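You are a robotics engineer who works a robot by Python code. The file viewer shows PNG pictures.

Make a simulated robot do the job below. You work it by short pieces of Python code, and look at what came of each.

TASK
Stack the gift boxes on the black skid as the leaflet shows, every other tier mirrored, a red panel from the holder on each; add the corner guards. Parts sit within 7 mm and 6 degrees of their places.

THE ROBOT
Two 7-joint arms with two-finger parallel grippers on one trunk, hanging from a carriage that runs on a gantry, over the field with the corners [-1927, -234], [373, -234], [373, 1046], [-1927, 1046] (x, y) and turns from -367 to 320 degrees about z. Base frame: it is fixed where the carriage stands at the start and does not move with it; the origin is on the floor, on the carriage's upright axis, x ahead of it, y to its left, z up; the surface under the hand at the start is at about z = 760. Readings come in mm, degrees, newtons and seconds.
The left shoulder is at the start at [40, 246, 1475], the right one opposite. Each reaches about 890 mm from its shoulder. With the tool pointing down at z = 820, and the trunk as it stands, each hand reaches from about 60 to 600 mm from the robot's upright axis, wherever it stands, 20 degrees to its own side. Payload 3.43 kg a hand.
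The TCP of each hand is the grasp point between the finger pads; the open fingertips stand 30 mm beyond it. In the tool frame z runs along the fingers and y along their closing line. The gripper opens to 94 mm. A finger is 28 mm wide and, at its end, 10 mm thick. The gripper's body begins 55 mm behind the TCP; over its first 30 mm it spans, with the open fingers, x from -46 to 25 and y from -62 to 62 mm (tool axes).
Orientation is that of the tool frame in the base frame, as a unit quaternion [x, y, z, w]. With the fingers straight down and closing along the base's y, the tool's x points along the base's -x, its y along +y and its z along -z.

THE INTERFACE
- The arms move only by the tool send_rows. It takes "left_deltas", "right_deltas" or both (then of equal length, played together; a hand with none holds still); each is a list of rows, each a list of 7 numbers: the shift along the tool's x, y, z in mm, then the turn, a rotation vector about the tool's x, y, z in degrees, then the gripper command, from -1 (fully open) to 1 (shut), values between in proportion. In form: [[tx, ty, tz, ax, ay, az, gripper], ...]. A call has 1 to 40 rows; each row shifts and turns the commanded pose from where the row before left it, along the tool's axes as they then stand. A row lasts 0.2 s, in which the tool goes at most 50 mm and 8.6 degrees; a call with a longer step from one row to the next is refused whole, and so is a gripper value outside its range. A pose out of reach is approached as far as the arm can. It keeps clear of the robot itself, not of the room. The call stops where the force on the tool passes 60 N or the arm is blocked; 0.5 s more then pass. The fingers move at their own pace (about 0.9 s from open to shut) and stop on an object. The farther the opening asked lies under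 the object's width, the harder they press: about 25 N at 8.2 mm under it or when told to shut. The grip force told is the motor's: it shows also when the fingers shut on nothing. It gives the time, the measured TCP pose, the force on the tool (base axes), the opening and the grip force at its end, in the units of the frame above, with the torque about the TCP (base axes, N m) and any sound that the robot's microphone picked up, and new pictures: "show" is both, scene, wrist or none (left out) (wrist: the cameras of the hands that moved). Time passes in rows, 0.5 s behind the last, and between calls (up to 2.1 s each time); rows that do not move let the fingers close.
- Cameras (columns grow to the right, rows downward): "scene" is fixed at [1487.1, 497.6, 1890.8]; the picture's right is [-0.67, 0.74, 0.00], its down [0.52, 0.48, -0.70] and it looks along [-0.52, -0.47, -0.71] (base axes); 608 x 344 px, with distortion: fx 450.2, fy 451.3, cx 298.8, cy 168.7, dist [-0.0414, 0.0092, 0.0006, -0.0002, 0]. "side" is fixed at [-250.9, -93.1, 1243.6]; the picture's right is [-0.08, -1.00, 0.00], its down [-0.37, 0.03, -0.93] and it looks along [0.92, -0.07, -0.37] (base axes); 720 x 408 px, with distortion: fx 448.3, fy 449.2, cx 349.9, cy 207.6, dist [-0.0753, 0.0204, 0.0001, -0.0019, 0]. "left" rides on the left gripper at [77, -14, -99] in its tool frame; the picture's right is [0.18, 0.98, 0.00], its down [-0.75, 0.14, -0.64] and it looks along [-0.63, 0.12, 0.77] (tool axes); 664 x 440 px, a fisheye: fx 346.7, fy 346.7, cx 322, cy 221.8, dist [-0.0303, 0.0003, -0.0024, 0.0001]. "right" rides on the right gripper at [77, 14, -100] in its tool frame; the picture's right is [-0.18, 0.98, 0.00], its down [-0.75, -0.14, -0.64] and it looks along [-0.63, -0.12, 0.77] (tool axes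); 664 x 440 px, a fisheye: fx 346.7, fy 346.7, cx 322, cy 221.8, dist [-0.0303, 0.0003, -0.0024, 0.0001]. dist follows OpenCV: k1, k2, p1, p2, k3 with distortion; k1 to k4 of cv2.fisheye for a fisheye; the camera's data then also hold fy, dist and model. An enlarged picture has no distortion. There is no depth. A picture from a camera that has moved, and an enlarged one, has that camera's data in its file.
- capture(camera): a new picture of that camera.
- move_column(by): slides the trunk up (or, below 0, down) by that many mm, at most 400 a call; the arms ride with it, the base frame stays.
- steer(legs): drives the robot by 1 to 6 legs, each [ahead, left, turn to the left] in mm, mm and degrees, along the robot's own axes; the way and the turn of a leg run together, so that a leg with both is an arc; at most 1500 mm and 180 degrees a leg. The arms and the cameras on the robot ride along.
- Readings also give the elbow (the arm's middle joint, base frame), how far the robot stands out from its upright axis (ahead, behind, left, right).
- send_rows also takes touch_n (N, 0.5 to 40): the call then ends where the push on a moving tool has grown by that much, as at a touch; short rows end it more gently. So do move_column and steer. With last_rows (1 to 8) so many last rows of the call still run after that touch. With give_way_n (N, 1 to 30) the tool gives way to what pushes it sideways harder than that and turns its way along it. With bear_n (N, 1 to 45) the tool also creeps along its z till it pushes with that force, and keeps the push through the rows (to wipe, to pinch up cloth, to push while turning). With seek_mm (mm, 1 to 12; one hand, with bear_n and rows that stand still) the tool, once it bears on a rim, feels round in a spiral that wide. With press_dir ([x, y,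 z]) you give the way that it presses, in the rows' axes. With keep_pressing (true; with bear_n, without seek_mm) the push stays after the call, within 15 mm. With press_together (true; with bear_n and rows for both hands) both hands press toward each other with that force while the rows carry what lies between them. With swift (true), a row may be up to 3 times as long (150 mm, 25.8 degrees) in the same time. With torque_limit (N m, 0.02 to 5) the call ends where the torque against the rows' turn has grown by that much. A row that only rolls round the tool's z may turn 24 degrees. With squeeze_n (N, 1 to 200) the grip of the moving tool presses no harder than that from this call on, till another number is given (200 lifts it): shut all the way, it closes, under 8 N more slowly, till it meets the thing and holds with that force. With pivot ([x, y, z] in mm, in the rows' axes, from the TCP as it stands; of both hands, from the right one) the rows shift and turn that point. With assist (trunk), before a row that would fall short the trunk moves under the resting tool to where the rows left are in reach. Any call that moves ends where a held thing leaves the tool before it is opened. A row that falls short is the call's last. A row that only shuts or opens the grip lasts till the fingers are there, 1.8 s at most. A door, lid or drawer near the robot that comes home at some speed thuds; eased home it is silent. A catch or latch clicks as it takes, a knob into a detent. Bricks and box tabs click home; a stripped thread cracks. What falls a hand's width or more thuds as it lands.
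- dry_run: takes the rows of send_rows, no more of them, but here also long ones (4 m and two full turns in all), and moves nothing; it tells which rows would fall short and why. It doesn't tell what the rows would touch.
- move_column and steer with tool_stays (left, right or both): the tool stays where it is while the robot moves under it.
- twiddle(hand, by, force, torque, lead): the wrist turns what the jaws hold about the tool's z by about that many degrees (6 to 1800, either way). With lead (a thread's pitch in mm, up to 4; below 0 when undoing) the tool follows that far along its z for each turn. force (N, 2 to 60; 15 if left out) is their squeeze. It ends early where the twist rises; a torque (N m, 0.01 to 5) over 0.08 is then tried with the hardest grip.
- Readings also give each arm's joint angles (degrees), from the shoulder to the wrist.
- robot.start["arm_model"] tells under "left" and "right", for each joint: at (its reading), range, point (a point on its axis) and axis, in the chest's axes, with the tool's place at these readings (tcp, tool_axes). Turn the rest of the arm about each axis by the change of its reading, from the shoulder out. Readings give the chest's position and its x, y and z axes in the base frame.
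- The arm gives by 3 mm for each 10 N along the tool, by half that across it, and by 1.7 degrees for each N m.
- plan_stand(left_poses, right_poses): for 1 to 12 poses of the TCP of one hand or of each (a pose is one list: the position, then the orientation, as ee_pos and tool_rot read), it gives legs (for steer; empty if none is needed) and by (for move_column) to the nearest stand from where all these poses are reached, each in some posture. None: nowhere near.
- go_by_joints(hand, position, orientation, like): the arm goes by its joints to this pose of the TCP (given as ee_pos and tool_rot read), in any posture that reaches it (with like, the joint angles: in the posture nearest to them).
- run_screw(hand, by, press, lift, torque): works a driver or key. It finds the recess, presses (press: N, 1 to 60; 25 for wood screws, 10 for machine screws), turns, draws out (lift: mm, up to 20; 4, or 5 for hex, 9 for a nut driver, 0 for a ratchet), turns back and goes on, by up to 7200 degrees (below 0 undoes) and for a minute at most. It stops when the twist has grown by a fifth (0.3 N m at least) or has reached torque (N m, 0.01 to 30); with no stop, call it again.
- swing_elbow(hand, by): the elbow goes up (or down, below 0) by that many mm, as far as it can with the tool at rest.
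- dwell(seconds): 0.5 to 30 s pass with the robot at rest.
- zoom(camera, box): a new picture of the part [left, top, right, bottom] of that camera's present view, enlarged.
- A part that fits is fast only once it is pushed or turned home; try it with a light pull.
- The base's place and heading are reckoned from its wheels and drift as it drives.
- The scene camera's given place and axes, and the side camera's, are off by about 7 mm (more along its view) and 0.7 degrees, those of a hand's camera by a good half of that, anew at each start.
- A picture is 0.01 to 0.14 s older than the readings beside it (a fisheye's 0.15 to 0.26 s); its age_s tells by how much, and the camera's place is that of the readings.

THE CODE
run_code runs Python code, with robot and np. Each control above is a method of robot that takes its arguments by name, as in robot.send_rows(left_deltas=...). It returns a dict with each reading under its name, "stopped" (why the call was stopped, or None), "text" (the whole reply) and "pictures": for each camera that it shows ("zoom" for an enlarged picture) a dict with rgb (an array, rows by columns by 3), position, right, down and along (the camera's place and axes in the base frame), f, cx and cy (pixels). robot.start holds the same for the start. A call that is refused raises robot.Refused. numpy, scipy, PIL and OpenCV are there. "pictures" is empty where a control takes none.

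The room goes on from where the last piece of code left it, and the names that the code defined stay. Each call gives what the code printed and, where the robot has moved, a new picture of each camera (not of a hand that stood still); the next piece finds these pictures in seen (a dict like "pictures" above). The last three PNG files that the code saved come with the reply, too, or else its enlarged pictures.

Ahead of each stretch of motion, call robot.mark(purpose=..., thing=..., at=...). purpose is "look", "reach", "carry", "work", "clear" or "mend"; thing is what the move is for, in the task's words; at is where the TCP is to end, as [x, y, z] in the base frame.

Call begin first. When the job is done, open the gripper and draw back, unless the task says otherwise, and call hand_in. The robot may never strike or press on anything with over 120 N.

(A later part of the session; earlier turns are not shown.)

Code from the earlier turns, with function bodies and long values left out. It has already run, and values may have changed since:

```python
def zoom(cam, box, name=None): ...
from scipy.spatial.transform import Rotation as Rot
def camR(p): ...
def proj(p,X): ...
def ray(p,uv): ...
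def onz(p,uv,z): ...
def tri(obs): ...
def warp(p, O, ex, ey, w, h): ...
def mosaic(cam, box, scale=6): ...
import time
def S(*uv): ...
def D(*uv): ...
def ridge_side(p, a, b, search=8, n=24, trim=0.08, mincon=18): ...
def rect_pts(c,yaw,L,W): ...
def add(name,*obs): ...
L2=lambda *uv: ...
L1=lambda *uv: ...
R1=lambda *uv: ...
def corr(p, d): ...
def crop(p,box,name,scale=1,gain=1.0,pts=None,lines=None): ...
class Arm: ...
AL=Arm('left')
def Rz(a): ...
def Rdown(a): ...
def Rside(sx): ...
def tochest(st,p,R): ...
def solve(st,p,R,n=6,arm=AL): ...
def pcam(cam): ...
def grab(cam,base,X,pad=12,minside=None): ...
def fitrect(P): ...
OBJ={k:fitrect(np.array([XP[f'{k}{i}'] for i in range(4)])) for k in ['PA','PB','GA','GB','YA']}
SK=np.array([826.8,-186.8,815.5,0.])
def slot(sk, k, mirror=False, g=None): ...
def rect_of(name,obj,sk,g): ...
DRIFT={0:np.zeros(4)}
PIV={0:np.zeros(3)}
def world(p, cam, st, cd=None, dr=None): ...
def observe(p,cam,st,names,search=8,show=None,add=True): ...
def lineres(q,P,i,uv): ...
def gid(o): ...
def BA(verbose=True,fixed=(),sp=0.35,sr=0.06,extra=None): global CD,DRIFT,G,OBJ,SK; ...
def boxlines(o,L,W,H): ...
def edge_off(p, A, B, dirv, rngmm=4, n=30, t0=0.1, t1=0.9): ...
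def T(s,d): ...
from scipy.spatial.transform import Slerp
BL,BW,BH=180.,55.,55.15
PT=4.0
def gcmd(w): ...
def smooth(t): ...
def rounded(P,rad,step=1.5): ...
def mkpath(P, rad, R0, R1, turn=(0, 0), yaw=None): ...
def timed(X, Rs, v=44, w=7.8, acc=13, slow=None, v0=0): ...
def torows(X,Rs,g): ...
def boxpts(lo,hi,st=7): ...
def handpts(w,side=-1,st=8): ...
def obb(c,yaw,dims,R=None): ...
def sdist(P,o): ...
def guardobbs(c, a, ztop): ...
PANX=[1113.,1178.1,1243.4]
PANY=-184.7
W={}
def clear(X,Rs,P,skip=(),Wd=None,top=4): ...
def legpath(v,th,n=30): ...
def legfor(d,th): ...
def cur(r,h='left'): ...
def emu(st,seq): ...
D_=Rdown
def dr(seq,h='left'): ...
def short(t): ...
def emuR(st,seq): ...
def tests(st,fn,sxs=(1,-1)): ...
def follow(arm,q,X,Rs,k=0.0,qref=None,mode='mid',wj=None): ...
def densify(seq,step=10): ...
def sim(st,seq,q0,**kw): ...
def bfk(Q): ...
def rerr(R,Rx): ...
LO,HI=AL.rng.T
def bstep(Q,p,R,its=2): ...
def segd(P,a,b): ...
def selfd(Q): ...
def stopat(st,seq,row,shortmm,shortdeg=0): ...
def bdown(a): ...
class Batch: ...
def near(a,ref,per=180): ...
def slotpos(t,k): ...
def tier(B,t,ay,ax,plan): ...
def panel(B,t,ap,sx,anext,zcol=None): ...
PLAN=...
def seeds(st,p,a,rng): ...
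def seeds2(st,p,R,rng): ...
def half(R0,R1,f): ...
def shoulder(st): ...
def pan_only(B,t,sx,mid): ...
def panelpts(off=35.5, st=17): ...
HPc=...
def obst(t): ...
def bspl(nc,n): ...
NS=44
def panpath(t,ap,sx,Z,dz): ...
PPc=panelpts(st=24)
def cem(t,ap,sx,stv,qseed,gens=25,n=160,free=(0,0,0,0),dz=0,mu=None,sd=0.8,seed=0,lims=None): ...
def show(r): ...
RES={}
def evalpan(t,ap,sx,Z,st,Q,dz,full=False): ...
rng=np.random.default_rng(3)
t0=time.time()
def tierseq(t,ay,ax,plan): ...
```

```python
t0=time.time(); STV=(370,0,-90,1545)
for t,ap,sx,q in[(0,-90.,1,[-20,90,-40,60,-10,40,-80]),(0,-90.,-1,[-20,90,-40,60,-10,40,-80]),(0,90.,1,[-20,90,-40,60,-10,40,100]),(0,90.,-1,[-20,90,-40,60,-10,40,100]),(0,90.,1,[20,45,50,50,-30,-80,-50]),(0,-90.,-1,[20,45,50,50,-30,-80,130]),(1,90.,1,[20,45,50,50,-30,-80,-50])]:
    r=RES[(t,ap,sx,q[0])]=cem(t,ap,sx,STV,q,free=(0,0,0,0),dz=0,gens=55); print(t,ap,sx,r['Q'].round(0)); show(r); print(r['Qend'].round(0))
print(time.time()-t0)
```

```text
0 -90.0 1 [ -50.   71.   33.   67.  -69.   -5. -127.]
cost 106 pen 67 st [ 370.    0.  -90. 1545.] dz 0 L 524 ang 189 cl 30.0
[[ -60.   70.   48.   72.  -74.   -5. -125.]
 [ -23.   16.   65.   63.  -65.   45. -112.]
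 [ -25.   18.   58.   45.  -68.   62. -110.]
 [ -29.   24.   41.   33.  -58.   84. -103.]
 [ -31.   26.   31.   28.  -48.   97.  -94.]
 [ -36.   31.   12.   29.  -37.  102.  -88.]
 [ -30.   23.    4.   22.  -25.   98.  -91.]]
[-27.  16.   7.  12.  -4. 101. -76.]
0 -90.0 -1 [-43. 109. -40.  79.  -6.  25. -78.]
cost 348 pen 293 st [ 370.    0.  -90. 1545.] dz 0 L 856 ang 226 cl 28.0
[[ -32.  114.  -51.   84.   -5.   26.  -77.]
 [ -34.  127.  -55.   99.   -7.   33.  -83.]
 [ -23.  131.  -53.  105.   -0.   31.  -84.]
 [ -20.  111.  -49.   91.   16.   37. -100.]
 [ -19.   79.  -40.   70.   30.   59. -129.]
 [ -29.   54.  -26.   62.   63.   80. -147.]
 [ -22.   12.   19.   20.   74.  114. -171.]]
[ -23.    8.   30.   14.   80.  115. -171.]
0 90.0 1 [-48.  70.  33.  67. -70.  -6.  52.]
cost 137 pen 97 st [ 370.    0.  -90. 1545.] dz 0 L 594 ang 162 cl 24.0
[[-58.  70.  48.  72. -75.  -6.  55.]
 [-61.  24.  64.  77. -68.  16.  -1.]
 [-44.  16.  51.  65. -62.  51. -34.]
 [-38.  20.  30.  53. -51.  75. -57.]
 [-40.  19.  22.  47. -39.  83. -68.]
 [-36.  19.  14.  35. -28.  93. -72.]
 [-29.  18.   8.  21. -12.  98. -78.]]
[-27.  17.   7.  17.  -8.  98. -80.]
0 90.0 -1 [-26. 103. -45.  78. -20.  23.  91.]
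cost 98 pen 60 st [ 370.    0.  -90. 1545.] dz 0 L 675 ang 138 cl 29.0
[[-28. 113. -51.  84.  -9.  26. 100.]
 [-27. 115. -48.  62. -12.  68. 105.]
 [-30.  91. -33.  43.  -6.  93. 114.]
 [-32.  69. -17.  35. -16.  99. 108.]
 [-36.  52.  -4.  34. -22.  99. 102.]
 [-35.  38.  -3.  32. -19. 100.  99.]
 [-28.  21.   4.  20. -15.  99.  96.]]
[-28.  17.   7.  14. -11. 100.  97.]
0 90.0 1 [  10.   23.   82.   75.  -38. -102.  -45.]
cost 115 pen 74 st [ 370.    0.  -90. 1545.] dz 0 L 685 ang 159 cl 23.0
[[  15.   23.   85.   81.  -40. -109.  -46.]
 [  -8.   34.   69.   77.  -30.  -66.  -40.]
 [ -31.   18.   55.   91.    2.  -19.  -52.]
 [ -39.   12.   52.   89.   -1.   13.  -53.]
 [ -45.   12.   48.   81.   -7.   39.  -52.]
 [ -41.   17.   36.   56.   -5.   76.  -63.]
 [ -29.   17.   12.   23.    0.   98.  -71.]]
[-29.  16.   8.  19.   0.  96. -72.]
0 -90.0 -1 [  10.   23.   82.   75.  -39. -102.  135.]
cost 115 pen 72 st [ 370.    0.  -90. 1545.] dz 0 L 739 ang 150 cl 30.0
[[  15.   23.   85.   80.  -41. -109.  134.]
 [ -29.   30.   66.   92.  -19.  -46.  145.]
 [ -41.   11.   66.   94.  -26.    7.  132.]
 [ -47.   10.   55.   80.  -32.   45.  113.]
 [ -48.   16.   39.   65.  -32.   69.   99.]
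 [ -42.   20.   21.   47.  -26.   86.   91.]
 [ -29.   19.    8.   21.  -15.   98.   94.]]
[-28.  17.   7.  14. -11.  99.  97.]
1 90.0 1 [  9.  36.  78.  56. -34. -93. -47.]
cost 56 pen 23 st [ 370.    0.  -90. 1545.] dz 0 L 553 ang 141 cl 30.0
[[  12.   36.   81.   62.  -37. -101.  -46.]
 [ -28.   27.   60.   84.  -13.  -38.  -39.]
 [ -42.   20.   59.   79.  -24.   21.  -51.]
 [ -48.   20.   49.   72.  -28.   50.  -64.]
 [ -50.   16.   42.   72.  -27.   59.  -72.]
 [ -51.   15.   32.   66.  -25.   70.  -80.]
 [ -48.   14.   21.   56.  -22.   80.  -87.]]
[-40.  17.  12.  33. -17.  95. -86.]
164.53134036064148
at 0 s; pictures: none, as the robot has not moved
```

```python
def aabb(o): e=np.abs(o[1])@o[2]; return (o[0].astype(np.float32),e.astype(np.float32))
def mind(P,O):
    Px,Py,Pz=[np.ascontiguousarray(P[...,j],dtype=np.float32) for j in range(3)]; cl=np.full(P.shape[:-1],999.,np.float32)
    for c0,e in O:
        a,b,c=[np.abs(v-c0[j])-e[j] for j,v in enumerate((Px,Py,Pz))]
        cl=np.minimum(cl,np.sqrt(np.maximum(a,0)**2+np.maximum(b,0)**2+np.maximum(c,0)**2)+np.minimum(np.maximum(np.maximum(a,b),c),0))
    return cl
class Seg:
    # spline from pose A (leaving along d0) to pose B (arriving against d1); 20 free numbers
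    nz=20
    def __init__(s,p0,R0,d0,p1,R1,d1,pts,O,need=(28,12,12),ns=40,yaw=None,l0=45,l1=45):
        s.p0,s.p1,s.d0,s.d1=[np.array(v,float) for v in(p0,p1,d0,d1)]; s.R0,s.R1=R0,R1; s.pts=pts.astype(np.float32); s.O=[aabb(o) for o in O]; s.ns=ns; s.l0=l0; s.l1=l1
        s.rv=Rot.from_matrix(R1@R0.T).as_rotvec() if yaw is None else np.radians([0,0,yaw]); k=np.arange((ns+1)//2); s.need=np.minimum(need[0],np.minimum(need[1]+7*k,need[2]+7*k[::-1]))
    def path(s,Z,ns=None):
        n=len(Z); M=bspl(7,ns or s.ns); a=s.p0+s.d0*(s.l0*np.exp(0.5*Z[:,18:19])); b=s.p1+s.d1*(s.l1*np.exp(0.5*Z[:,19:20])); f=np.array([.2,.5,.8])[:,None]
        CP=np.concatenate([np.tile(s.p0,(n,1,1)),a[:,None],a[:,None]+(b-a)[:,None]*f+Z[:,:9].reshape(n,3,3)*90,b[:,None],np.tile(s.p1,(n,1,1))],1)
        CR=np.tile(s.rv*np.array([0,0,.2,.5,.8,1,1])[:,None],(n,1,1)); CR[:,2:5]+=Z[:,9:18].reshape(n,3,3)*0.4
        return M@CP,(Rot.from_rotvec((M@CR).reshape(-1,3)).as_matrix()@s.R0).reshape(n,-1,3,3)
    def run(s,B,Z):
        X,Rs=s.path(Z); pen=0
        for i in range(s.ns): pen=pen+stepcost(B,X[:,i],Rs[:,i])
        P=np.einsum('nsij,mj->nsmi',Rs[:,::2].astype(np.float32),s.pts,optimize=True)+X[:,::2,None].astype(np.float32); cl=mind(P,s.O).min(-1)
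        pen=pen+(np.maximum(s.need-cl,0)**2).sum(1)*0.05
        L=np.linalg.norm(np.diff(X,axis=1),axis=2).sum(1); ang=np.degrees(np.linalg.norm(np.diff(Rs,axis=1),axis=(2,3))/np.sqrt(2)).sum(1)
        s.info=(L,ang,cl); return pen+L*0.04+ang*0.12+np.linalg.norm(np.diff(X,2,axis=1),axis=2).sum(1)*0.08
class Line:
    nz=0
    def __init__(s,p0,p1,R,dz=0,w=3): s.p0=np.array(p0,float); s.p1=np.array(p1,float); s.R=R; s.dz=dz; s.w=w; s.info=None
    def run(s,B,Z):
        n=int(np.linalg.norm(s.p1-s.p0)/35)+1; pen=0
        for t in np.linspace(0,1,n+1)[1:]:
            B.o[:,2]+=s.dz/n; pen=pen+stepcost(B,np.tile(s.p0+(s.p1-s.p0)*t,(B.n,1)),np.tile(s.R,(B.n,1,1)))
        return pen*s.w
class Poly:
    nz=0
    def __init__(s,seq,w=1): s.X,s.Rs,_=densify2(seq); s.w=w; s.info=None
    def run(s,B,Z): return s.w*sum(stepcost(B,np.tile(p,(B.n,1)),np.tile(R,(B.n,1,1))) for p,R in zip(s.X[1:],s.Rs[1:]))
def densify2(seq,step=40,deg=10):
    X=[np.array(seq[0][0],float)]; Rs=[seq[0][1]]; idx=[0]
    for (a,Ra),(b,Rb) in zip(seq[:-1],seq[1:]):
        a=np.array(a,float); b=np.array(b,float); ang=np.degrees(Rot.from_matrix(Ra.T@Rb).magnitude()); n=int(max(np.linalg.norm(b-a)/step,ang/deg))+1
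        t=np.linspace(0,1,n+1)[1:]; X+=list(a+(b-a)*t[:,None]); Rs+=list(Slerp([0,1],Rot.from_matrix([Ra,Rb]))(t).as_matrix()); idx.append(len(X)-1)
    return np.array(X),np.array(Rs),idx
def stepcost(B,p,R):
    B.reset(); B.at(p,R); m=np.minimum(B.Q-LO,HI-B.Q); m[:,1]=np.minimum(m[:,1],B.Q[:,1]+10); m[:,3]-=6; B.log.append(np.r_[B.Q[0],B.err[0],B.cam[0]])
    return np.minimum(B.err,200)*0.3+(np.maximum(14-m,0)**2).sum(1)*0.03+np.maximum(82-B.cam,0)**2*0.03+np.maximum(B.jt-11,0)**2*0.1+B.jt*0.1
def runchain(ch,st,q0,Z):
    B=Batch(np.tile(np.array(st,float),(len(Z),1)),np.tile(np.array(q0,float),(len(Z),1))); i=0; cs=[]; logs=[]
    for s in ch: B.log=[]; cs.append(s.run(B,Z[:,i:i+s.nz])); i+=s.nz; logs.append(np.array(B.log))
    return np.array(cs),logs,B
def opt(ch,st,q0,gens=40,n=150,mu=None,sd=0.6,seed=0):
    D=sum(s.nz for s in ch); rng=np.random.default_rng(seed); mu=np.zeros(D) if mu is None else np.array(mu,float); C=np.diag(np.broadcast_to(sd,D)**2.); best=(1e9,mu.copy())
    for g in range(gens):
        Z=rng.multivariate_normal(mu,C,n,method='cholesky'); Z[0]=mu; Z[1]=best[1]; c=runchain(ch,st,q0,Z)[0].sum(0); i=np.argsort(c)[:n//6]
        if c[i[0]]<best[0]: best=(c[i[0]],Z[i[0]].copy())
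        w=np.log(len(i)+.5)-np.log(np.arange(1,len(i)+1)); w/=w.sum(); dZ=Z[i]-mu; C=0.78*C+0.2*(dZ.T*w)@dZ+1e-6*np.eye(D); mu=mu+w@dZ
    return best[1]
def report(ch,st,q0,z,every=0):
    cs,logs,B=runchain(ch,st,q0,z[None])
    for s,c,l in zip(ch,cs[:,0],logs):
        m=np.minimum(l[:,:7]-LO,HI-l[:,:7]).min(0)
        print(type(s).__name__,round(c),'end',l[-1,:7].round(0).astype(int).tolist(),'err',l[:,7].max().round(1),'cam',l[:,8].min().round(0),'mar',f'J{m.argmin()+1}:{m.min():.0f}','J2min',l[:,1].min().round(0),'' if s.info is None else f'L {s.info[0][0]:.0f} ang {s.info[1][0]:.0f} cl {s.info[2][0][2:-2].min():.0f}')
        if every: print(l[::every,:7].round(0))
    return B.Q[0]
HPd=np.vstack([HPc,[[x,y,z] for x in(-14,14) for y in(-48,48) for z in(-20,30)],[[0,0,-190],[45,45,-230],[-45,45,-230],[45,-45,-230],[-45,-45,-230]]])
UP=[0,0,1.]
def boxobst(t): return [obb([420,-215,815],0,[360,430,112])] if t<2 else []
def panchain(t,plast,alast,ap,sx,pnext,anext,dzc=0):
    x=PANX[t]; zl=SK[2]+(t+1)*(BH+PT)-2; lay=np.array([827,-29.5,zl]); O=obst(t); Oall=O+[obb([x,PANY,905],0,[8,239,280])]
    ch=[Seg(plast,D_(alast),UP,[x,PANY,1095],D_(ap),UP,HPd,Oall,yaw=ap-alast,ns=26),Line([x,PANY,1095],[x,PANY,1042],D_(ap)),Line([x,PANY,1042],[x,PANY,1130],D_(ap),dz=dzc),
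        Seg([x,PANY,1130],D_(ap),UP,lay+[0,0,22],Rside(sx),UP,np.vstack([PPc,HPc]),O,l0=25,l1=25,need=(28,8,18)),Line(lay+[0,0,22],lay,Rside(sx)),Line(lay,lay+[0,42,0],Rside(sx)),
        Seg(lay+[0,42,0],Rside(sx),[0,1,0],pnext,D_(anext),UP,HPd,O+[obb([827,-45,zl],0,[80,40,8])]+boxobst(t),l0=15,l1=30,need=(28,8,18),ns=30)]
    return ch
t0=time.time(); STV=(370,20,-90,1495); CH={}
q0=np.array([10,70,-70,110,-30,-30,20.]); pl=slotpos(0,0)+[0,0,100]
q0=AL.ik(*tochest(STV,pl,D_(0)),q0,mid=0)[0]; print(q0)
for ap,sx,an in[(90,-1,93),(90,1,93),(-90,1,-87),(-90,-1,-87)]:
    s=tierseq(1,90 if an>0 else -90,0,[('GB',3),('GA',2)]); ch=panchain(0,pl,0,ap,sx,s[0][0][0]+np.array([0,0,10]),an)+[Poly(s[0]+s[1],0.5)]
    z=opt(ch,STV,q0,gens=45,n=130); CH[(0,ap,sx,an)]=z; print(ap,sx,an,time.time()-t0); report(ch,STV,q0,z)
```

```text
[  0.06  87.03 -76.01 107.58 -14.95 -20.01   4.48]
90 -1 93 35.53067660331726
Seg 44 end [10, 104, -62, 80, -40, 21, 81] err 0.0 cam 167.0 mar J4:26 J2min 87.0 L 388 ang 100 cl 28
Line 2 end [8, 96, -61, 74, -39, 19, 79] err 0.0 cam 179.0 mar J5:45 J2min 96.0 
Line 4 end [10, 108, -61, 84, -41, 23, 82] err 0.0 cam 177.0 mar J2:39 J2min 100.0 
Seg 68 end [-42, 14, 9, 48, 21, 82, 127] err 0.1 cam 111.0 mar J1:15 J2min 14.0 L 557 ang 175 cl 28
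Line 4 end [-35, 14, 9, 36, 19, 88, 125] err 0.1 cam 106.0 mar J6:27 J2min 14.0 
Line 3 end [-33, 14, 11, 26, 16, 96, 123] err 0.0 cam 98.0 mar J6:19 J2min 14.0 
Seg 77 end [-15, 30, -48, 117, -57, -81, 113] err 0.1 cam 97.0 mar J1:12 J2min 14.0 L 543 ang 159 cl 18
Poly 49 end [13, 78, -51, 99, -54, -18, 11] err 1.9 cam 166.0 mar J5:1 J2min 20.0 
90 1 93 73.53030371665955
Seg 68 end [-42, 119, -48, 83, 5, 28, 111] err 0.0 cam 165.0 mar J5:22 J2min 87.0 L 527 ang 165 cl 65
Line 4 end [-53, 113, -35, 77, 1, 26, 109] err 0.0 cam 169.0 mar J1:13 J2min 113.0 
Line 6 end [-37, 124, -54, 87, 6, 30, 112] err 0.1 cam 167.0 mar J1:20 J2min 116.0 
Seg 185 end [-29, 11, 10, 26, 60, 94, -16] err 4.4 cam 153.0 mar J5:1 J2min 10.0 L 616 ang 182 cl 16
Line 12 end [-23, 12, 13, 16, 46, 100, -29] err 0.5 cam 169.0 mar J4:14 J2min 12.0 
Line 22 end [-25, 13, 14, 11, 30, 105, -43] err 0.1 cam 162.0 mar J4:9 J2min 12.0 
Seg 107 end [-43, -10, -31, 115, 72, -61, -48] err 0.7 cam 132.0 mar J5:5 J2min -10.0 L 436 ang 132 cl 22
Poly 172 end [-6, -3, 39, 103, 13, -96, -142] err 32.6 cam 91.0 mar J2:5 J2min -18.0 
-90 1 -87 110.46106815338135
Seg 49 end [-34, 116, -48, 84, -6, 28, -76] err 0.0 cam 167.0 mar J4:20 J2min 87.0 L 456 ang 106 cl 44
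Line 4 end [-44, 108, -34, 77, -11, 26, -79] err 0.0 cam 183.0 mar J1:22 J2min 108.0 
Line 6 end [-28, 120, -53, 87, -5, 30, -75] err 0.1 cam 183.0 mar J2:27 J2min 112.0 
Seg 61 end [-40, 13, 6, 44, 35, 83, -41] err 0.2 cam 167.0 mar J1:19 J2min 13.0 L 529 ang 158 cl 26
Line 4 end [-33, 13, 8, 32, 31, 90, -44] err 0.2 cam 172.0 mar J6:25 J2min 13.0 
Line 3 end [-30, 13, 12, 21, 25, 99, -49] err 0.1 cam 164.0 mar J6:16 J2min 13.0 
Seg 60 end [-16, 30, -48, 117, -52, -81, -71] err 0.1 cam 125.0 mar J1:11 J2min 6.0 L 414 ang 126 cl 23
Poly 49 end [-9, 70, -20, 98, -63, -24, 4] err 1.4 cam 121.0 mar J5:1 J2min 20.0 
-90 -1 -87 147.78199243545532
Seg 62 end [-30, 114, -48, 83, -11, 27, -79] err 0.0 cam 154.0 mar J4:22 J2min 87.0 L 534 ang 112 cl 71
Line 4 end [-40, 106, -35, 77, -15, 25, -83] err 0.1 cam 182.0 mar J1:26 J2min 106.0 
Line 6 end [-25, 119, -53, 87, -9, 29, -77] err 0.1 cam 182.0 mar J2:28 J2min 111.0 
Seg 589 end [-32, 17, -21, 28, 84, 62, -172] err 174.6 cam 121.0 mar J5:0 J2min 17.0 L 695 ang 156 cl 19
Line 93 end [-30, 16, -21, 25, 84, 62, -172] err 63.0 cam 121.0 mar J5:0 J2min 16.0 
Line 206 end [-34, 16, -20, 27, 84, 62, -172] err 78.8 cam 121.0 mar J5:0 J2min 16.0 
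Seg 319 end [-9, 29, -51, 115, -70, -79, -51] err 99.4 cam 91.0 mar J5:0 J2min 0.0 L 604 ang 209 cl 15
Poly 49 end [-8, 71, -23, 98, -62, -23, 5] err 5.5 cam 113.0 mar J5:1 J2min 21.0
at 0 s; pictures: none, as the robot has not moved
```

```python
t0=time.time(); z0=CH[(0,-90,1,-87)]
for t,STV,dzc,klast,al in[(1,(370,20,-90,1495),0,0,0),(1,(370,0,-90,1495),0,3,-90),(2,(370,0,-90,1430),90,0,0),(2,(370,0,-90,1430),0,0,0),(2,(370,20,-90,1400),130,3,-90)]:
    pl=slotpos(t,klast)+[0,0,90]; q0=AL.ik(*tochest(STV,pl,D_(al)),np.array([20,80,-85,110,-30,-20,20.+al]),mid=0)[0]
    if t==1:
        s=tierseq(2,-90,0,[('YA',3),('YB',2)]); ch=panchain(t,pl,al,-90,1,s[0][0][0]+np.array([0,0,10]),-88,dzc)+[Poly(s[0]+s[1],0.5)]
    else:
        ch=panchain(t,pl,al,-90,1,[1035,-280,1060],-60,dzc)
    z=opt(ch,STV,q0,gens=45,n=130,mu=np.r_[np.zeros(20),z0[20:]],sd=0.5); CH[(t,STV,al)]=z; print(t,STV,dzc,q0.round(0),time.time()-t0); report(ch,STV,q0,z)
```

```text
1 (370, 20, -90, 1495) 0 [ 15.  91. -89. 122. -19. -30.  10.] 48.09100937843323
Seg 52 end [8, 93, -50, 56, -54, 25, -118] err 0.2 cam 159.0 mar J4:19 J2min 91.0 L 459 ang 96 cl 36
Line 4 end [12, 83, -47, 44, -59, 19, -127] err 0.1 cam 173.0 mar J5:25 J2min 83.0 
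Line 6 end [2, 100, -49, 62, -51, 29, -112] err 0.1 cam 173.0 mar J5:28 J2min 89.0 
Seg 82 end [-52, 18, 0, 64, 49, 71, -32] err 0.4 cam 135.0 mar J1:10 J2min 18.0 L 679 ang 186 cl 27
Line 2 end [-47, 16, 1, 56, 48, 75, -32] err 0.0 cam 184.0 mar J1:19 J2min 16.0 
Line 3 end [-47, 13, 7, 51, 46, 84, -31] err 0.0 cam 180.0 mar J1:19 J2min 13.0 
Seg 83 end [37, 10, -76, 81, -80, -52, -28] err 0.1 cam 136.0 mar J5:2 J2min 10.0 L 605 ang 147 cl 20
Poly 53 end [61, 82, -98, 115, -57, -18, 28] err 1.2 cam 136.0 mar J5:2 J2min 0.0 
1 (370, 0, -90, 1495) 0 [ 19.  95. -86. 106. -24. -10. -85.] 84.81288552284241
Seg 33 end [6, 97, -57, 61, -45, 29, -111] err 0.0 cam 173.0 mar J2:31 J2min 95.0 L 393 ang 12 cl 70
Line 3 end [6, 88, -53, 51, -49, 25, -118] err 0.1 cam 173.0 mar J5:35 J2min 88.0 
Line 5 end [4, 103, -57, 66, -43, 32, -107] err 0.1 cam 173.0 mar J5:39 J2min 94.0 
Seg 78 end [-51, 16, 0, 59, 56, 74, -25] err 0.3 cam 139.0 mar J1:11 J2min 16.0 L 650 ang 171 cl 26
Line 2 end [-46, 14, 2, 51, 54, 80, -25] err 0.0 cam 183.0 mar J1:20 J2min 14.0 
Line 3 end [-45, 11, 10, 45, 50, 89, -25] err 0.0 cam 177.0 mar J1:20 J2min 11.0 
Seg 78 end [38, 10, -81, 85, -80, -50, -23] err 0.1 cam 137.0 mar J5:4 J2min 8.0 L 622 ang 145 cl 21
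Poly 55 end [64, 84, -103, 118, -55, -20, 28] err 1.2 cam 136.0 mar J5:2 J2min -1.0 
2 (370, 0, -90, 1430) 90 [ 18. 118. -88. 135. -21. -16.   7.] 110.50056672096252
Seg 64 end [-39, 107, -40, 50, -15, 52, -90] err 0.0 cam 171.0 mar J4:8 J2min 107.0 L 462 ang 95 cl 35
Line 24 end [-64, 103, -22, 45, -6, 51, -82] err 2.3 cam 172.0 mar J1:2 J2min 103.0 
Line 61 end [-64, 103, -21, 45, -7, 52, -83] err 9.7 cam 175.0 mar J1:2 J2min 103.0 
Seg 89 end [-51, 6, 45, 66, -69, 66, -117] err 9.7 cam 116.0 mar J1:2 J2min 6.0 L 662 ang 191 cl 32
Line 2 end [-49, 10, 38, 59, -67, 71, -120] err 0.0 cam 141.0 mar J5:17 J2min 10.0 
Line 4 end [-52, 15, 29, 53, -65, 83, -123] err 0.0 cam 129.0 mar J1:14 J2min 13.0 
Seg 54 end [-28, 78, 5, 78, -65, -5, -77] err 0.1 cam 124.0 mar J1:13 J2min 15.0 L 475 ang 124 cl 23
2 (370, 0, -90, 1430) 0 [ 18. 118. -88. 135. -21. -16.   7.] 135.6583113670349
Seg 67 end [-40, 107, -41, 50, -13, 53, -87] err 0.0 cam 171.0 mar J4:8 J2min 107.0 L 463 ang 101 cl 49
Line 24 end [-64, 103, -18, 44, -12, 51, -87] err 2.2 cam 173.0 mar J1:2 J2min 103.0 
Line 16 end [-28, 109, -45, 51, -25, 53, -97] err 0.3 cam 167.0 mar J1:17 J2min 104.0 
Seg 149 end [-56, -7, 61, 90, -71, 55, -103] err 9.3 cam 93.0 mar J1:0 J2min -7.0 L 691 ang 196 cl 21
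Line 9 end [-55, -5, 58, 85, -71, 57, -107] err 0.0 cam 160.0 mar J1:11 J2min -5.0 
Line 17 end [-59, -1, 53, 78, -74, 64, -113] err 0.0 cam 151.0 mar J1:7 J2min -3.0 
Seg 86 end [-56, 79, 46, 86, -79, -6, -73] err 0.0 cam 145.0 mar J5:4 J2min -1.0 L 515 ang 126 cl 21
2 (370, 20, -90, 1400) 130 [ 34. 107. -70. 118. -53.  -3. -77.] 165.2466275691986
Seg 42 end [-40, 106, -27, 44, -39, 52, -107] err 0.1 cam 159.0 mar J2:18 J2min 106.0 L 474 ang 27 cl 57
Line 11 end [-59, 104, -14, 42, -26, 52, -97] err 0.1 cam 165.0 mar J1:7 J2min 104.0 
Line 86 end [-64, 104, -17, 46, -11, 50, -84] err 20.8 cam 174.0 mar J1:2 J2min 104.0 
Seg 101 end [-50, 6, 43, 67, -63, 65, -113] err 23.1 cam 122.0 mar J1:1 J2min 6.0 L 640 ang 182 cl 31
Line 2 end [-47, 10, 38, 60, -62, 69, -116] err 0.0 cam 146.0 mar J1:19 J2min 10.0 
Line 3 end [-50, 14, 30, 54, -61, 79, -118] err 0.0 cam 135.0 mar J1:16 J2min 12.0 
Seg 51 end [-11, 73, -3, 72, -70, -11, -81] err 0.1 cam 134.0 mar J1:13 J2min 14.0 L 479 ang 115 cl 28
at 0 s; pictures: none, as the robot has not moved
```

```python
t0=time.time()
for st in[(370,-30,-78,1500),(370,-30,-78,1540)]:
    print(st)
    for t in range(3):
        s=tierseq(t,-90,0,PLAN[t]); pre=[((650,-330,1060),D_(0))]
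        print(' ',t,emuR(st,pre+s[0]+s[1]),'|',emuR(st,pre+s[2]+s[3]))
for t,STV,dzc,klast,al in[(0,(370,-30,-78,1490),0,3,-90),(1,(370,-30,-78,1490),0,3,-90),(2,(370,-30,-78,1450),0,3,-90),(2,(370,-30,-78,1440),70,3,-90)]:
    pl=slotpos(t,klast)+[0,0,90]; q0=AL.ik(*tochest(STV,pl,D_(al)),np.array([25,80,-85,110,-30,-20,20.+al]),mid=0)[0]
    if t<2:
        s=tierseq(t+1,-90,0,[('GB',3),('GA',2)] if t==0 else [('YA',3),('YB',2)]); ch=panchain(t,pl,al,-90,1,s[0][0][0]+np.array([0,0,10]),-88,dzc)+[Poly(s[0]+s[1],0.5)]
    else:
        ch=panchain(t,pl,al,-90,1,[1035,-280,1060],-60,dzc)
    z=opt(ch,STV,q0,gens=50,n=130,mu=np.r_[np.zeros(20),z0[20:]],sd=0.5); CH[(t,STV,al)]=z; print(t,STV,dzc,q0.round(0),time.time()-t0); report(ch,STV,q0,z)
```

```text
(370, -30, -78, 1500)
  0 every row is in reach | every row is in reach
  1 every row is in reach | every row is in reach
  2 every row is in reach | every row is in reach
(370, -30, -78, 1540)
  0 every row is in reach | every row is in reach
  1 every row is in reach | every row is in reach
  2 every row is in reach | every row is in reach
0 (370, -30, -78, 1490) 0 [ 33.  73. -82.  89. -42. -13. -93.] 57.283690214157104
Seg 27 end [41, 90, -66, 76, -65, 6, -115] err 0.0 cam 179.0 mar J5:17 J2min 73.0 L 349 ang 14 cl 29
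Line 2 end [38, 85, -69, 70, -59, 7, -116] err 0.0 cam 180.0 mar J5:22 J2min 85.0 
Line 3 end [43, 93, -64, 78, -70, 6, -115] err 0.0 cam 180.0 mar J5:14 J2min 88.0 
Seg 66 end [-41, 22, 1, 52, 12, 80, -61] err 0.3 cam 141.0 mar J5:13 J2min 22.0 L 524 ang 159 cl 26
Line 3 end [-35, 21, 0, 42, 11, 85, -62] err 0.0 cam 168.0 mar J6:30 J2min 21.0 
Line 3 end [-34, 21, 1, 34, 10, 92, -62] err 0.0 cam 163.0 mar J6:23 J2min 21.0 
Seg 57 end [-12, 32, -59, 118, -49, -83, -78] err 0.1 cam 129.0 mar J1:13 J2min 18.0 L 417 ang 131 cl 27
Poly 47 end [23, 68, -53, 99, -64, -24, 5] err 3.2 cam 123.0 mar J5:1 J2min 15.0 
1 (370, -30, -78, 1490) 0 [ 31.  87. -83. 104. -39. -14. -91.] 100.41586208343506
Seg 32 end [48, 80, -64, 48, -73, 5, -134] err 0.0 cam 179.0 mar J5:10 J2min 80.0 L 343 ang 26 cl 35
Line 3 end [45, 74, -67, 40, -68, 8, -137] err 0.0 cam 178.0 mar J5:14 J2min 74.0 
Line 11 end [51, 82, -63, 51, -78, 3, -134] err 0.0 cam 179.0 mar J5:6 J2min 77.0 
Seg 89 end [-53, 26, -3, 69, 35, 71, -43] err 0.3 cam 130.0 mar J5:6 J2min 26.0 L 689 ang 173 cl 26
Line 2 end [-48, 24, -3, 62, 34, 74, -44] err 0.0 cam 181.0 mar J1:18 J2min 24.0 
Line 2 end [-49, 22, 0, 57, 33, 81, -43] err 0.0 cam 178.0 mar J1:17 J2min 22.0 
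Seg 81 end [41, 2, -89, 82, -80, -49, -25] err 0.3 cam 139.0 mar J5:3 J2min 2.0 L 614 ang 147 cl 23
Poly 61 end [74, 71, -110, 115, -60, -19, 28] err 0.9 cam 139.0 mar J5:1 J2min -9.0 
2 (370, -30, -78, 1450) 0 [ 42.  90. -73. 112. -60. -11. -84.] 135.75736451148987
Seg 82 end [-64, 117, -16, 49, -11, 53, -84] err 14.1 cam 149.0 mar J1:2 J2min 90.0 L 526 ang 88 cl 48
Line 98 end [-64, 118, -20, 57, -4, 43, -79] err 40.5 cam 175.0 mar J1:2 J2min 117.0 
Line 72 end [-59, 118, -18, 50, -16, 53, -88] err 29.6 cam 172.0 mar J1:0 J2min 117.0 
Seg 95 end [-54, 3, 50, 89, -67, 54, -102] err 0.5 cam 122.0 mar J1:5 J2min 3.0 L 673 ang 183 cl 27
Line 2 end [-53, 6, 47, 83, -67, 56, -106] err 0.0 cam 161.0 mar J1:13 J2min 6.0 
Line 5 end [-56, 10, 44, 78, -69, 63, -111] err 0.0 cam 153.0 mar J1:10 J2min 8.0 
Seg 62 end [-54, 108, 16, 88, -51, 12, -59] err 0.1 cam 151.0 mar J1:9 J2min 5.0 L 485 ang 119 cl 18
2 (370, -30, -78, 1440) 70 [ 42.  91. -72. 113. -61. -10. -83.] 165.68874168395996
Seg 76 end [83, 62, -140, 17, -62, 51, -132] err 1.1 cam 150.0 mar J5:2 J2min 62.0 L 413 ang 47 cl 34
Line 15 end [73, 61, -139, 17, -48, 54, -120] err 0.1 cam 153.0 mar J3:8 J2min 61.0 
Line 17 end [77, 62, -139, 17, -53, 53, -125] err 0.0 cam 153.0 mar J3:8 J2min 61.0 
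Seg 111 end [-49, 11, 41, 72, -68, 59, -113] err 0.2 cam 98.0 mar J5:3 J2min 11.0 L 699 ang 181 cl 26
Line 2 end [-47, 14, 36, 66, -67, 63, -116] err 0.0 cam 150.0 mar J5:17 J2min 14.0 
Line 3 end [-50, 20, 30, 60, -68, 73, -121] err 0.0 cam 139.0 mar J1:16 J2min 17.0 
Seg 71 end [15, 66, -19, 72, -81, -21, -85] err 0.2 cam 134.0 mar J5:3 J2min 17.0 L 491 ang 114 cl 23
at 0 s; pictures: scene, side
```

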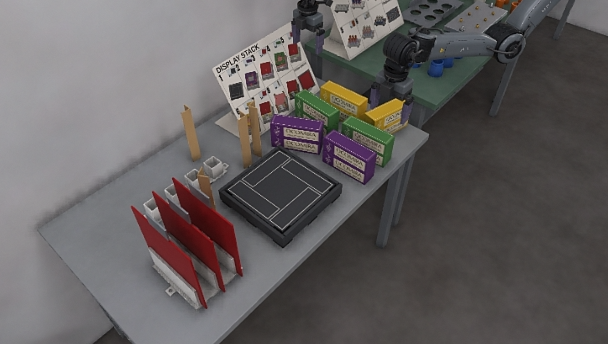

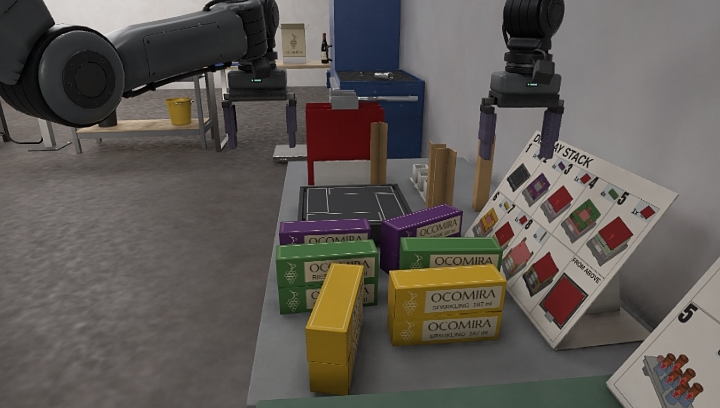

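```python
for st in[(370,10,-88,1475),(370,10,-88,1500)]:
    print(st)
    for t in range(3):
        s=tierseq(t,-90,0,PLAN[t]); pre=[((650,-330,1060),D_(0))]
        print(' ',t,emuR(st,pre+s[0]+s[1]),'|',emuR(st,pre+s[2]+s[3]))
def legs2(mid,end):
    v1=legfor(mid[:2],mid[2]); v2=legfor((Rz(-mid[2])@np.r_[np.array(end[:2])-mid[:2],0])[:2],end[2]-mid[2])
    c1,a1=legpath(v1,mid[2],15); c2,a2=legpath(v2,end[2]-mid[2],15)
    return [[*v1,mid[2]],[*v2,end[2]-mid[2]]],np.vstack([c1,c2@Rz(mid[2]).T+c1[-1]]),np.r_[a1,a2+mid[2]]
for mid in[(200,120,-35),(250,100,-35),(300,80,-35),(330,60,-40),(350,60,-45),(330,110,-50),(200,170,-50)]:
    legs,c,a=legs2(np.array(mid,float),(370,10,-88)); print(mid,np.round(legs).tolist(),'xmax',c[:,0].max().round(0))
    for h,sd in(('left',-1),('right',1)):
        X=np.array([ci+Rz(ai)@robot.start[h+'_ee_pos'] for ci,ai in zip(c,a)]); Rs=np.array([Rz(ai)@Rdown(180) for ai in a])
        print('   ',h,X[-1],clear(X,Rs,handpts(94,sd),top=3))
```

```text
(370, 10, -88, 1475)
  0 every row is in reach | every row is in reach
  1 every row is in reach | every row is in reach
  2 every row is in reach | every row is in reach
(370, 10, -88, 1500)
  0 every row is in reach | every row is in reach
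  1 every row is in reach | every row is in reach
  2 every row is in reach | every row is in reach
(200, 120, -35) [[157.0, 177.0, -35.0], [184.0, 100.0, -53.0]] xmax 370.0
    left [ 389.58 -533.45 1072.  ] [('leaf', (62.8, 29)), ('G3', (113.8, 21)), ('G2', (156.2, 20))]
    right [ -31.05 -430.97 1076.2 ] [('leaf2', (15.5, 21)), ('leaf', (92.1, 13)), ('table', (1000000000.0, 0))]
(250, 100, -35) [[212.0, 173.0, -35.0], [141.0, 65.0, -53.0]] xmax 370.0
    left [ 389.58 -533.45 1072.  ] [('leaf', (62.8, 29)), ('G3', (88.8, 20)), ('G2', (124.8, 19))]
    right [ -31.05 -430.97 1076.2 ] [('leaf2', (5.6, 22)), ('leaf', (68.3, 16)), ('table', (1000000000.0, 0))]
(300, 80, -35) [[266.0, 169.0, -35.0], [98.0, 29.0, -53.0]] xmax 370.0
    left [ 389.58 -533.45 1072.  ] [('leaf', (62.8, 29)), ('G3', (68.3, 20)), ('G2', (93.4, 19))]
    right [ -31.05 -430.97 1076.2 ] [('leaf2', (-2.7, 22)), ('leaf', (46.3, 17)), ('table', (1000000000.0, 0))]
(330, 60, -40) [[296.0, 173.0, -40.0], [64.0, 14.0, -48.0]] xmax 370.0
    left [ 389.58 -533.45 1072.  ] [('leaf', (62.8, 29)), ('G3', (63.1, 19)), ('G2', (78.8, 18))]
    right [ -31.05 -430.97 1076.2 ] [('leaf2', (-4.0, 22)), ('leaf', (32.1, 16)), ('table', (1000000000.0, 0))]
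(350, 60, -45) [[308.0, 194.0, -45.0], [55.0, -2.0, -43.0]] xmax 370.0
    left [ 389.58 -533.45 1072.  ] [('G3', (62.4, 18)), ('leaf', (62.8, 29)), ('G2', (74.0, 17))]
    right [ -31.05 -430.97 1076.2 ] [('leaf2', (-3.4, 21)), ('leaf', (34.2, 15)), ('table', (1000000000.0, 0))]
(330, 110, -50) [[261.0, 247.0, -50.0], [110.0, 2.0, -38.0]] xmax 370.0
    left [ 389.58 -533.45 1072.  ] [('leaf', (62.8, 29)), ('G3', (77.9, 18)), ('G2', (106.8, 17))]
    right [ -31.05 -430.97 1076.2 ] [('leaf2', (19.8, 20)), ('leaf', (80.7, 11)), ('table', (1000000000.0, 0))]
(200, 170, -50) [[113.0, 246.0, -50.0], [214.0, 103.0, -38.0]] xmax 370.0
    left [ 389.58 -533.45 1072.  ] [('leaf', (62.8, 29)), ('G3', (159.4, 20)), ('table', (1000000000.0, 0))]
    right [ -31.05 -430.97 1076.2 ] [('leaf2', (60.0, 12)), ('leaf', (103.2, 6)), ('table', (1000000000.0, 0))]
at 0 s; pictures: scene, side
```

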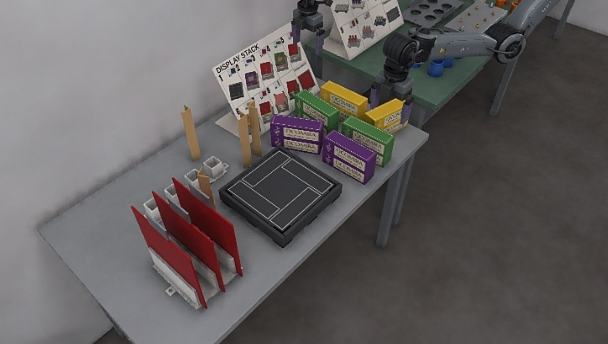

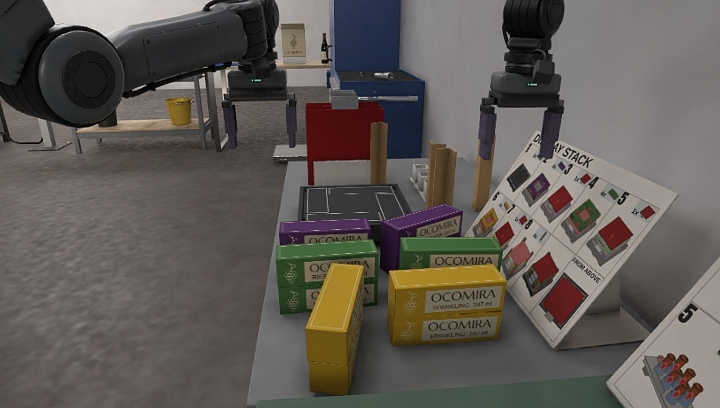

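```python
legs,c,a=legs2(np.array((200,170,-50.)),(369,10,-88))
robot.mark(purpose='reach',thing='purple gift box',at=[389,-533,1072])
r=robot.steer(legs=[[float(x) for x in l] for l in legs]); print(r['text']); LAST=r
```

```text
time_s: 4.5
left_ee_pos: [393.5, -527.9, 1071.9]
left_tool_rot: [0.689, 0.724, -0.001, 0.0]
left_ft_force: [-0.3, 0.0, 0.6]
left_ft_torque: [-0.01, 0.0, 0.0]
left_width: 94.1
left_gripper_force: 0.0
left_joint angles: [30.3, -11.5, -29.6, 72.2, 22.2, -105.0, 9.5]
left_elbow: [540.1, -207.3, 1206.2]
right_ee_pos: [-31.3, -433.1, 1076.1]
right_tool_rot: [0.689, 0.725, 0.0, 0.0]
right_ft_force: [-0.7, 0.5, 0.2]
right_ft_torque: [0.01, 0.04, 0.02]
right_width: 94.0
right_gripper_force: 0.1
right_joint angles: [73.0, 67.8, -92.0, 99.2, -73.4, -9.1, 120.3]
right_elbow: [-170.9, -201.7, 1426.2]
trunk travel left (down, up): [-628.0, 153.0]
robot x, y, heading: [366.1, 18.5, -87.2]
stands out: [589.0, 94.0, 314.0, 617.0]
chest position: [363.5, 13.9, 1475.4]
chest axes: [[0.0495, -0.9988, -0.0002], [0.9988, 0.0495, 0.0001], [-0.0001, -0.0002, 1.0]]
at 5 s; pictures: scene, right, left, side
```

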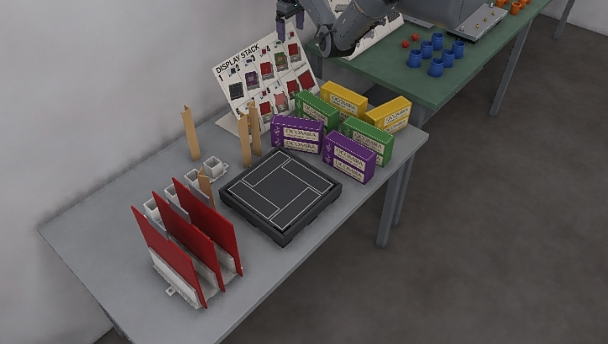

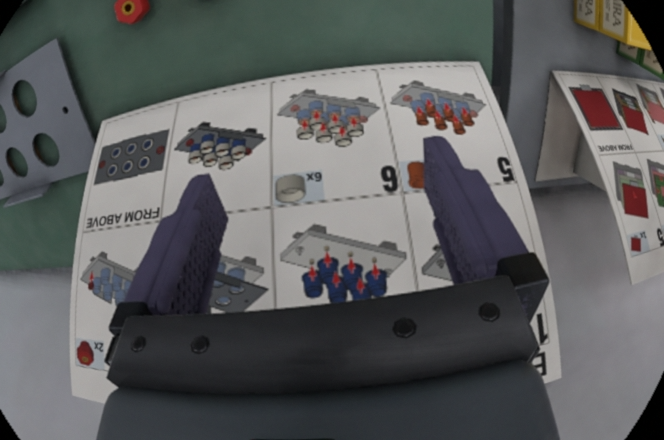

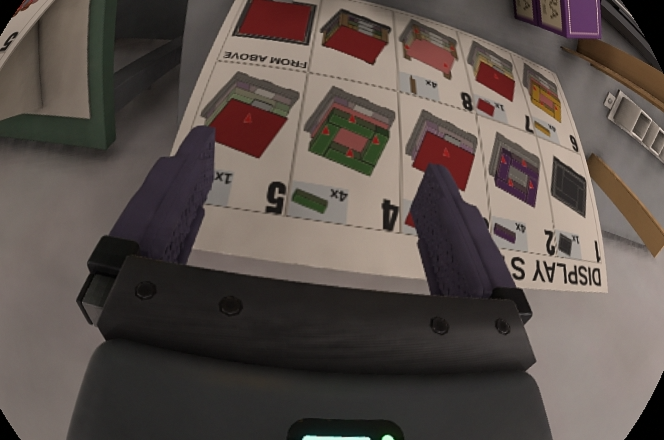

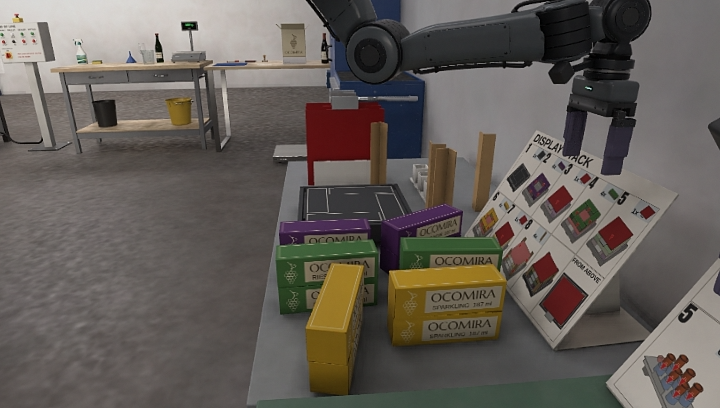

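```python
from scipy.optimize import minimize
PIV[1]=np.array([363.5,13.9,0.]); DRIFT[1]=np.zeros(4); STI=1
def b2w(p,R=None):
    d=DRIFT[STI]; Rd=Rz(d[3]); q=Rd@(np.array(p,float)-PIV[STI])+PIV[STI]+d[:3]; return q if R is None else (q,Rd@R)
def here(r=None): return b2w(*cur(r or LAST))
def stand(r=None):
    r=r or LAST; c=b2w(r['chest position']); ax=np.array(r['chest axes']); return (c[0],c[1],np.degrees(np.arctan2(ax[0][1],ax[0][0]))+DRIFT[STI][3],c[2])
def qnow(r=None): return np.array((r or LAST)['left_joint angles'],float)
def aabb(o): return (o[0].astype(np.float32),o[2].astype(np.float32),None if np.allclose(o[1],np.eye(3)) else o[1].astype(np.float32))
def mind(P,O):
    V=[np.ascontiguousarray(P[...,j],dtype=np.float32) for j in range(3)]; cl=np.full(P.shape[:-1],999.,np.float32)
    for c0,e,R in O:
        d=[v-c0[j] for j,v in enumerate(V)]
        if R is not None: d=[d[0]*R[0,j]+d[1]*R[1,j]+d[2]*R[2,j] for j in range(3)]
        a,b,c=[np.abs(d[j])-e[j] for j in range(3)]
        cl=np.minimum(cl,np.sqrt(np.maximum(a,0)**2+np.maximum(b,0)**2+np.maximum(c,0)**2)+np.minimum(np.maximum(np.maximum(a,b),c),0))
    return cl
def polish(ch,st,q0,z,it=40,h=0.01):
    D=len(z)
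    def fg(z):
        c=runchain(ch,st,q0,np.vstack([z,z+h*np.eye(D),z-h*np.eye(D)]))[0].sum(0); return c[0],(c[1:D+1]-c[D+1:])/(2*h)
    return minimize(fg,z,jac=True,method='L-BFGS-B',options=dict(maxiter=it,maxfun=it*2)).x
def yawof(R): return np.degrees(np.arctan2(R[1,0],R[0,0]))
PLAN[0]=[('PA',2),('PA2',3),('PB',0),('PB2',1)]
p0,R0=here(); st=stand(); print(st,p0,yawof(R0),AL.fk(qnow())[0]-tochest(st,p0,R0)[0])
o=OBJ['PA']; hov=np.array([o[0],o[1],o[2]+62]); aPA=o[3]-180
s=tierseq(0,-90,0,PLAN[0])
O=sum([W[k] for k in('leaf','G2','G3','PA','GA','YA','GB','PB')],[])
ch=[Seg(p0,R0,[0.3,0.8,-0.5],hov,D_(aPA),UP,HPd,O,yaw=aPA-yawof(R0),need=(40,40,30),l0=40,l1=30),Poly([(hov,D_(aPA))]+s[0][1:]+s[1]+s[2]+s[3],1.0)]
t0=time.time(); z=opt(ch,st,qnow(),gens=25,n=130,sd=0.7); z=polish(ch,st,qnow(),z,25); print(time.time()-t0); report(ch,st,qnow(),z,every=6)
X,Rs=ch[0].path(z[None],200); print(np.c_[X[0,::20],[yawof(R) for R in Rs[0,::20]],[np.degrees(np.arccos(-R[2,2])) for R in Rs[0,::20]]])
```

```text
(np.float64(363.5), np.float64(13.9), np.float64(-87.16277281325107), np.float64(1475.4)) [ 393.5 -527.9 1071.9] 92.83790909932388 [ 1.16 -1.05  1.29]
40.29056000709534
Seg 79 end [49, 46, -89, 102, -65, -33, -16] err 0.1 cam 70.0 mar J6:10 J2min -11.0 L 354 ang 177 cl 40
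[[  30.  -11.  -29.   73.   22. -105.    9.]
 [   8.   22.  -56.  106.   22.  -82.   11.]
 [  24.   46.  -82.  111.   12.  -49.   -1.]
 [  38.   51.  -81.  109.  -35.  -32.   -5.]
 [  44.   50.  -84.  107.  -50.  -28.  -11.]
 [  46.   51.  -85.  107.  -55.  -30.  -12.]
 [  48.   47.  -88.  104.  -64.  -33.  -14.]]
Poly 62 end [33, 75, -96, 117, -34, -35, -70] err 0.1 cam 132.0 mar J4:18 J2min 36.0 
[[  46.   44.  -91.   96.  -59.  -33.  -22.]
 [  43.   58.  -85.  104.  -59.  -30.   -2.]
 [  34.   63.  -84.   88.  -43.  -20.   11.]
 [  43.   58.  -85.  102.  -57.  -30.   -3.]
 [  42.   39.  -92.   84.  -49.  -32.  -30.]
 [  47.   52.  -88.  104.  -62.  -32.  -24.]
 [  43.   79.  -93.  101.  -42.  -17.  -71.]
 [  41.   81.  -96.   92.  -36.   -8.  -86.]
 [  36.   74.  -99.  120.  -36.  -38.  -65.]
 [  29.   50. -104.  112.  -32.  -54.  -56.]
 [  26.   77.  -96.  125.  -28.  -44.  -31.]
 [  23.   86.  -97.  106.  -17.  -19.    3.]
 [  24.   83.  -96.  119.  -22.  -34.  -19.]
 [  30.   54.  -98.  124.  -50.  -58.  -42.]
 [  28.   51. -101.  114.  -34.  -55.  -56.]
 [  33.   74.  -96.  121.  -37.  -40.  -65.]]
[[ 393.5  -527.9  1071.9    92.84    0.11]
 [ 445.81 -409.07  994.37   80.88   12.38]
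 [ 474.44 -379.39  970.2    47.39   33.76]
 [ 495.21 -374.16  964.99    9.     41.3 ]
 [ 515.62 -363.52  961.29  -19.31   32.67]
 [ 535.08 -351.29  958.09  -38.94   21.9 ]
 [ 552.93 -341.46  955.01  -47.05   16.58]
 [ 569.61 -333.34  951.53  -48.68   13.43]
 [ 585.63 -325.33  947.1   -51.95    8.49]
 [ 598.62 -318.32  940.76  -58.25    2.55]]
at 5 s; pictures: none, as the robot has not moved
```

```python
def simrows(X,Rs,st=None,q=None,sub=2):
    st=st or stand(); q=qnow() if q is None else q
    Xd,Rd,idx=densify2(list(zip(X,Rs)),25,5); B=Batch(np.array([st]),np.array([q],float)); B.log=[]; E=[]
    for p,R in zip(Xd,Rd):
        stepcost(B,p[None],R[None]); Ps=bfk(B.Q)[2][0]; E.append(Ps@B.Rb[0].T+B.o[0])
    l=np.array(B.log); E=np.array(E); m=np.minimum(l[:,:7]-LO,HI-l[:,:7]).min(0)
    pts=np.concatenate([E[:,a,None]+(E[:,b,None]-E[:,a,None])*np.linspace(0,1,7)[None,:,None] for a,b in((1,3),(3,4),(4,5))],1)
    d={k:float(mind(pts,[aabb(o) for o in v]).min())-58 for k,v in W.items()}; k=min(d,key=d.get)
    return l[-1,:7],f"end {l[-1,:7].round(0).astype(int).tolist()} err {l[1:,7].max():.1f} cam {l[:,8].min():.0f} mar J{m.argmin()+1}:{m.min():.0f} J2min {l[:,1].min():.0f} jstep {np.abs(np.diff(l[idx,:7],axis=0)).max():.0f} links {k}:{d[k]:.0f}"
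def dry(X,Rs,more=()):
    X=list(X); Rs=list(Rs)
    room=40-len(more)
    if len(X)-1>room:
        i=np.unique(np.round(np.linspace(0,len(X)-1,room+1)).astype(int)); X=[X[j] for j in i]; Rs=[Rs[j] for j in i]
    for p,R in more: X.append(np.array(p,float)); Rs.append(R)
    return short(robot.dry_run(left_deltas=torows(np.array(X),np.array(Rs),0))['text'])
GW=[94.]
def ramp(n,w0,w1,a=0.,b=0.6): return [gcmd(w0+(w1-w0)*smooth(((i+1)/n-a)/(b-a))) for i in range(n)]
def say(r,Xe=None,Re=None):
    p,R=here(r); s=f"t {r['time_s']} stop {r['stopped']} p {p.round(1)} yaw {yawof(R):.2f} F {r['left_ft_force']} T {r['left_ft_torque']} w {r['left_width']} gf {r['left_gripper_force']} q {np.round(r['left_joint angles']).astype(int).tolist()} chest z {r['chest position'][2]}"
    if Xe is not None: s+=f" | off {(p-Xe).round(2)} rot {np.degrees(Rot.from_matrix(R@Re.T).as_rotvec()).round(2)}"
    extra=[l for l in r['text'].split('\n') if not l.startswith(('time_s','left_','right_','trunk travel','robot x','stands out','chest'))]
    print(s,*extra)
def play(X,Rs,g,**kw):
    global LAST
    rows=torows(X,Rs,g); assert len(rows)<=40,len(rows)
    r=robot.send_rows(left_deltas=rows,**kw); LAST=r; say(r,X[-1],Rs[-1]); return r
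X,Rs=ch[0].path(z[None],300); X,Rs=timed(X[0],Rs[0]); print(len(X)-1)
print(simrows(X,Rs)[1]); print(clear(X,Rs,handpts(94)))
print(dry(X,Rs,s[0][1:]+s[1]))
```

```text
29
end [48, 46, -89, 102, -65, -33, -16] err 0.0 cam 70 mar J6:10 J2min -11 jstep 8 links wall:124
[('GA', (35.0, 16)), ('PA', (37.4, 29)), ('G3', (44.8, 29)), ('YA', (67.2, 9))]
every row is in reach
at 5 s; pictures: scene, side
```

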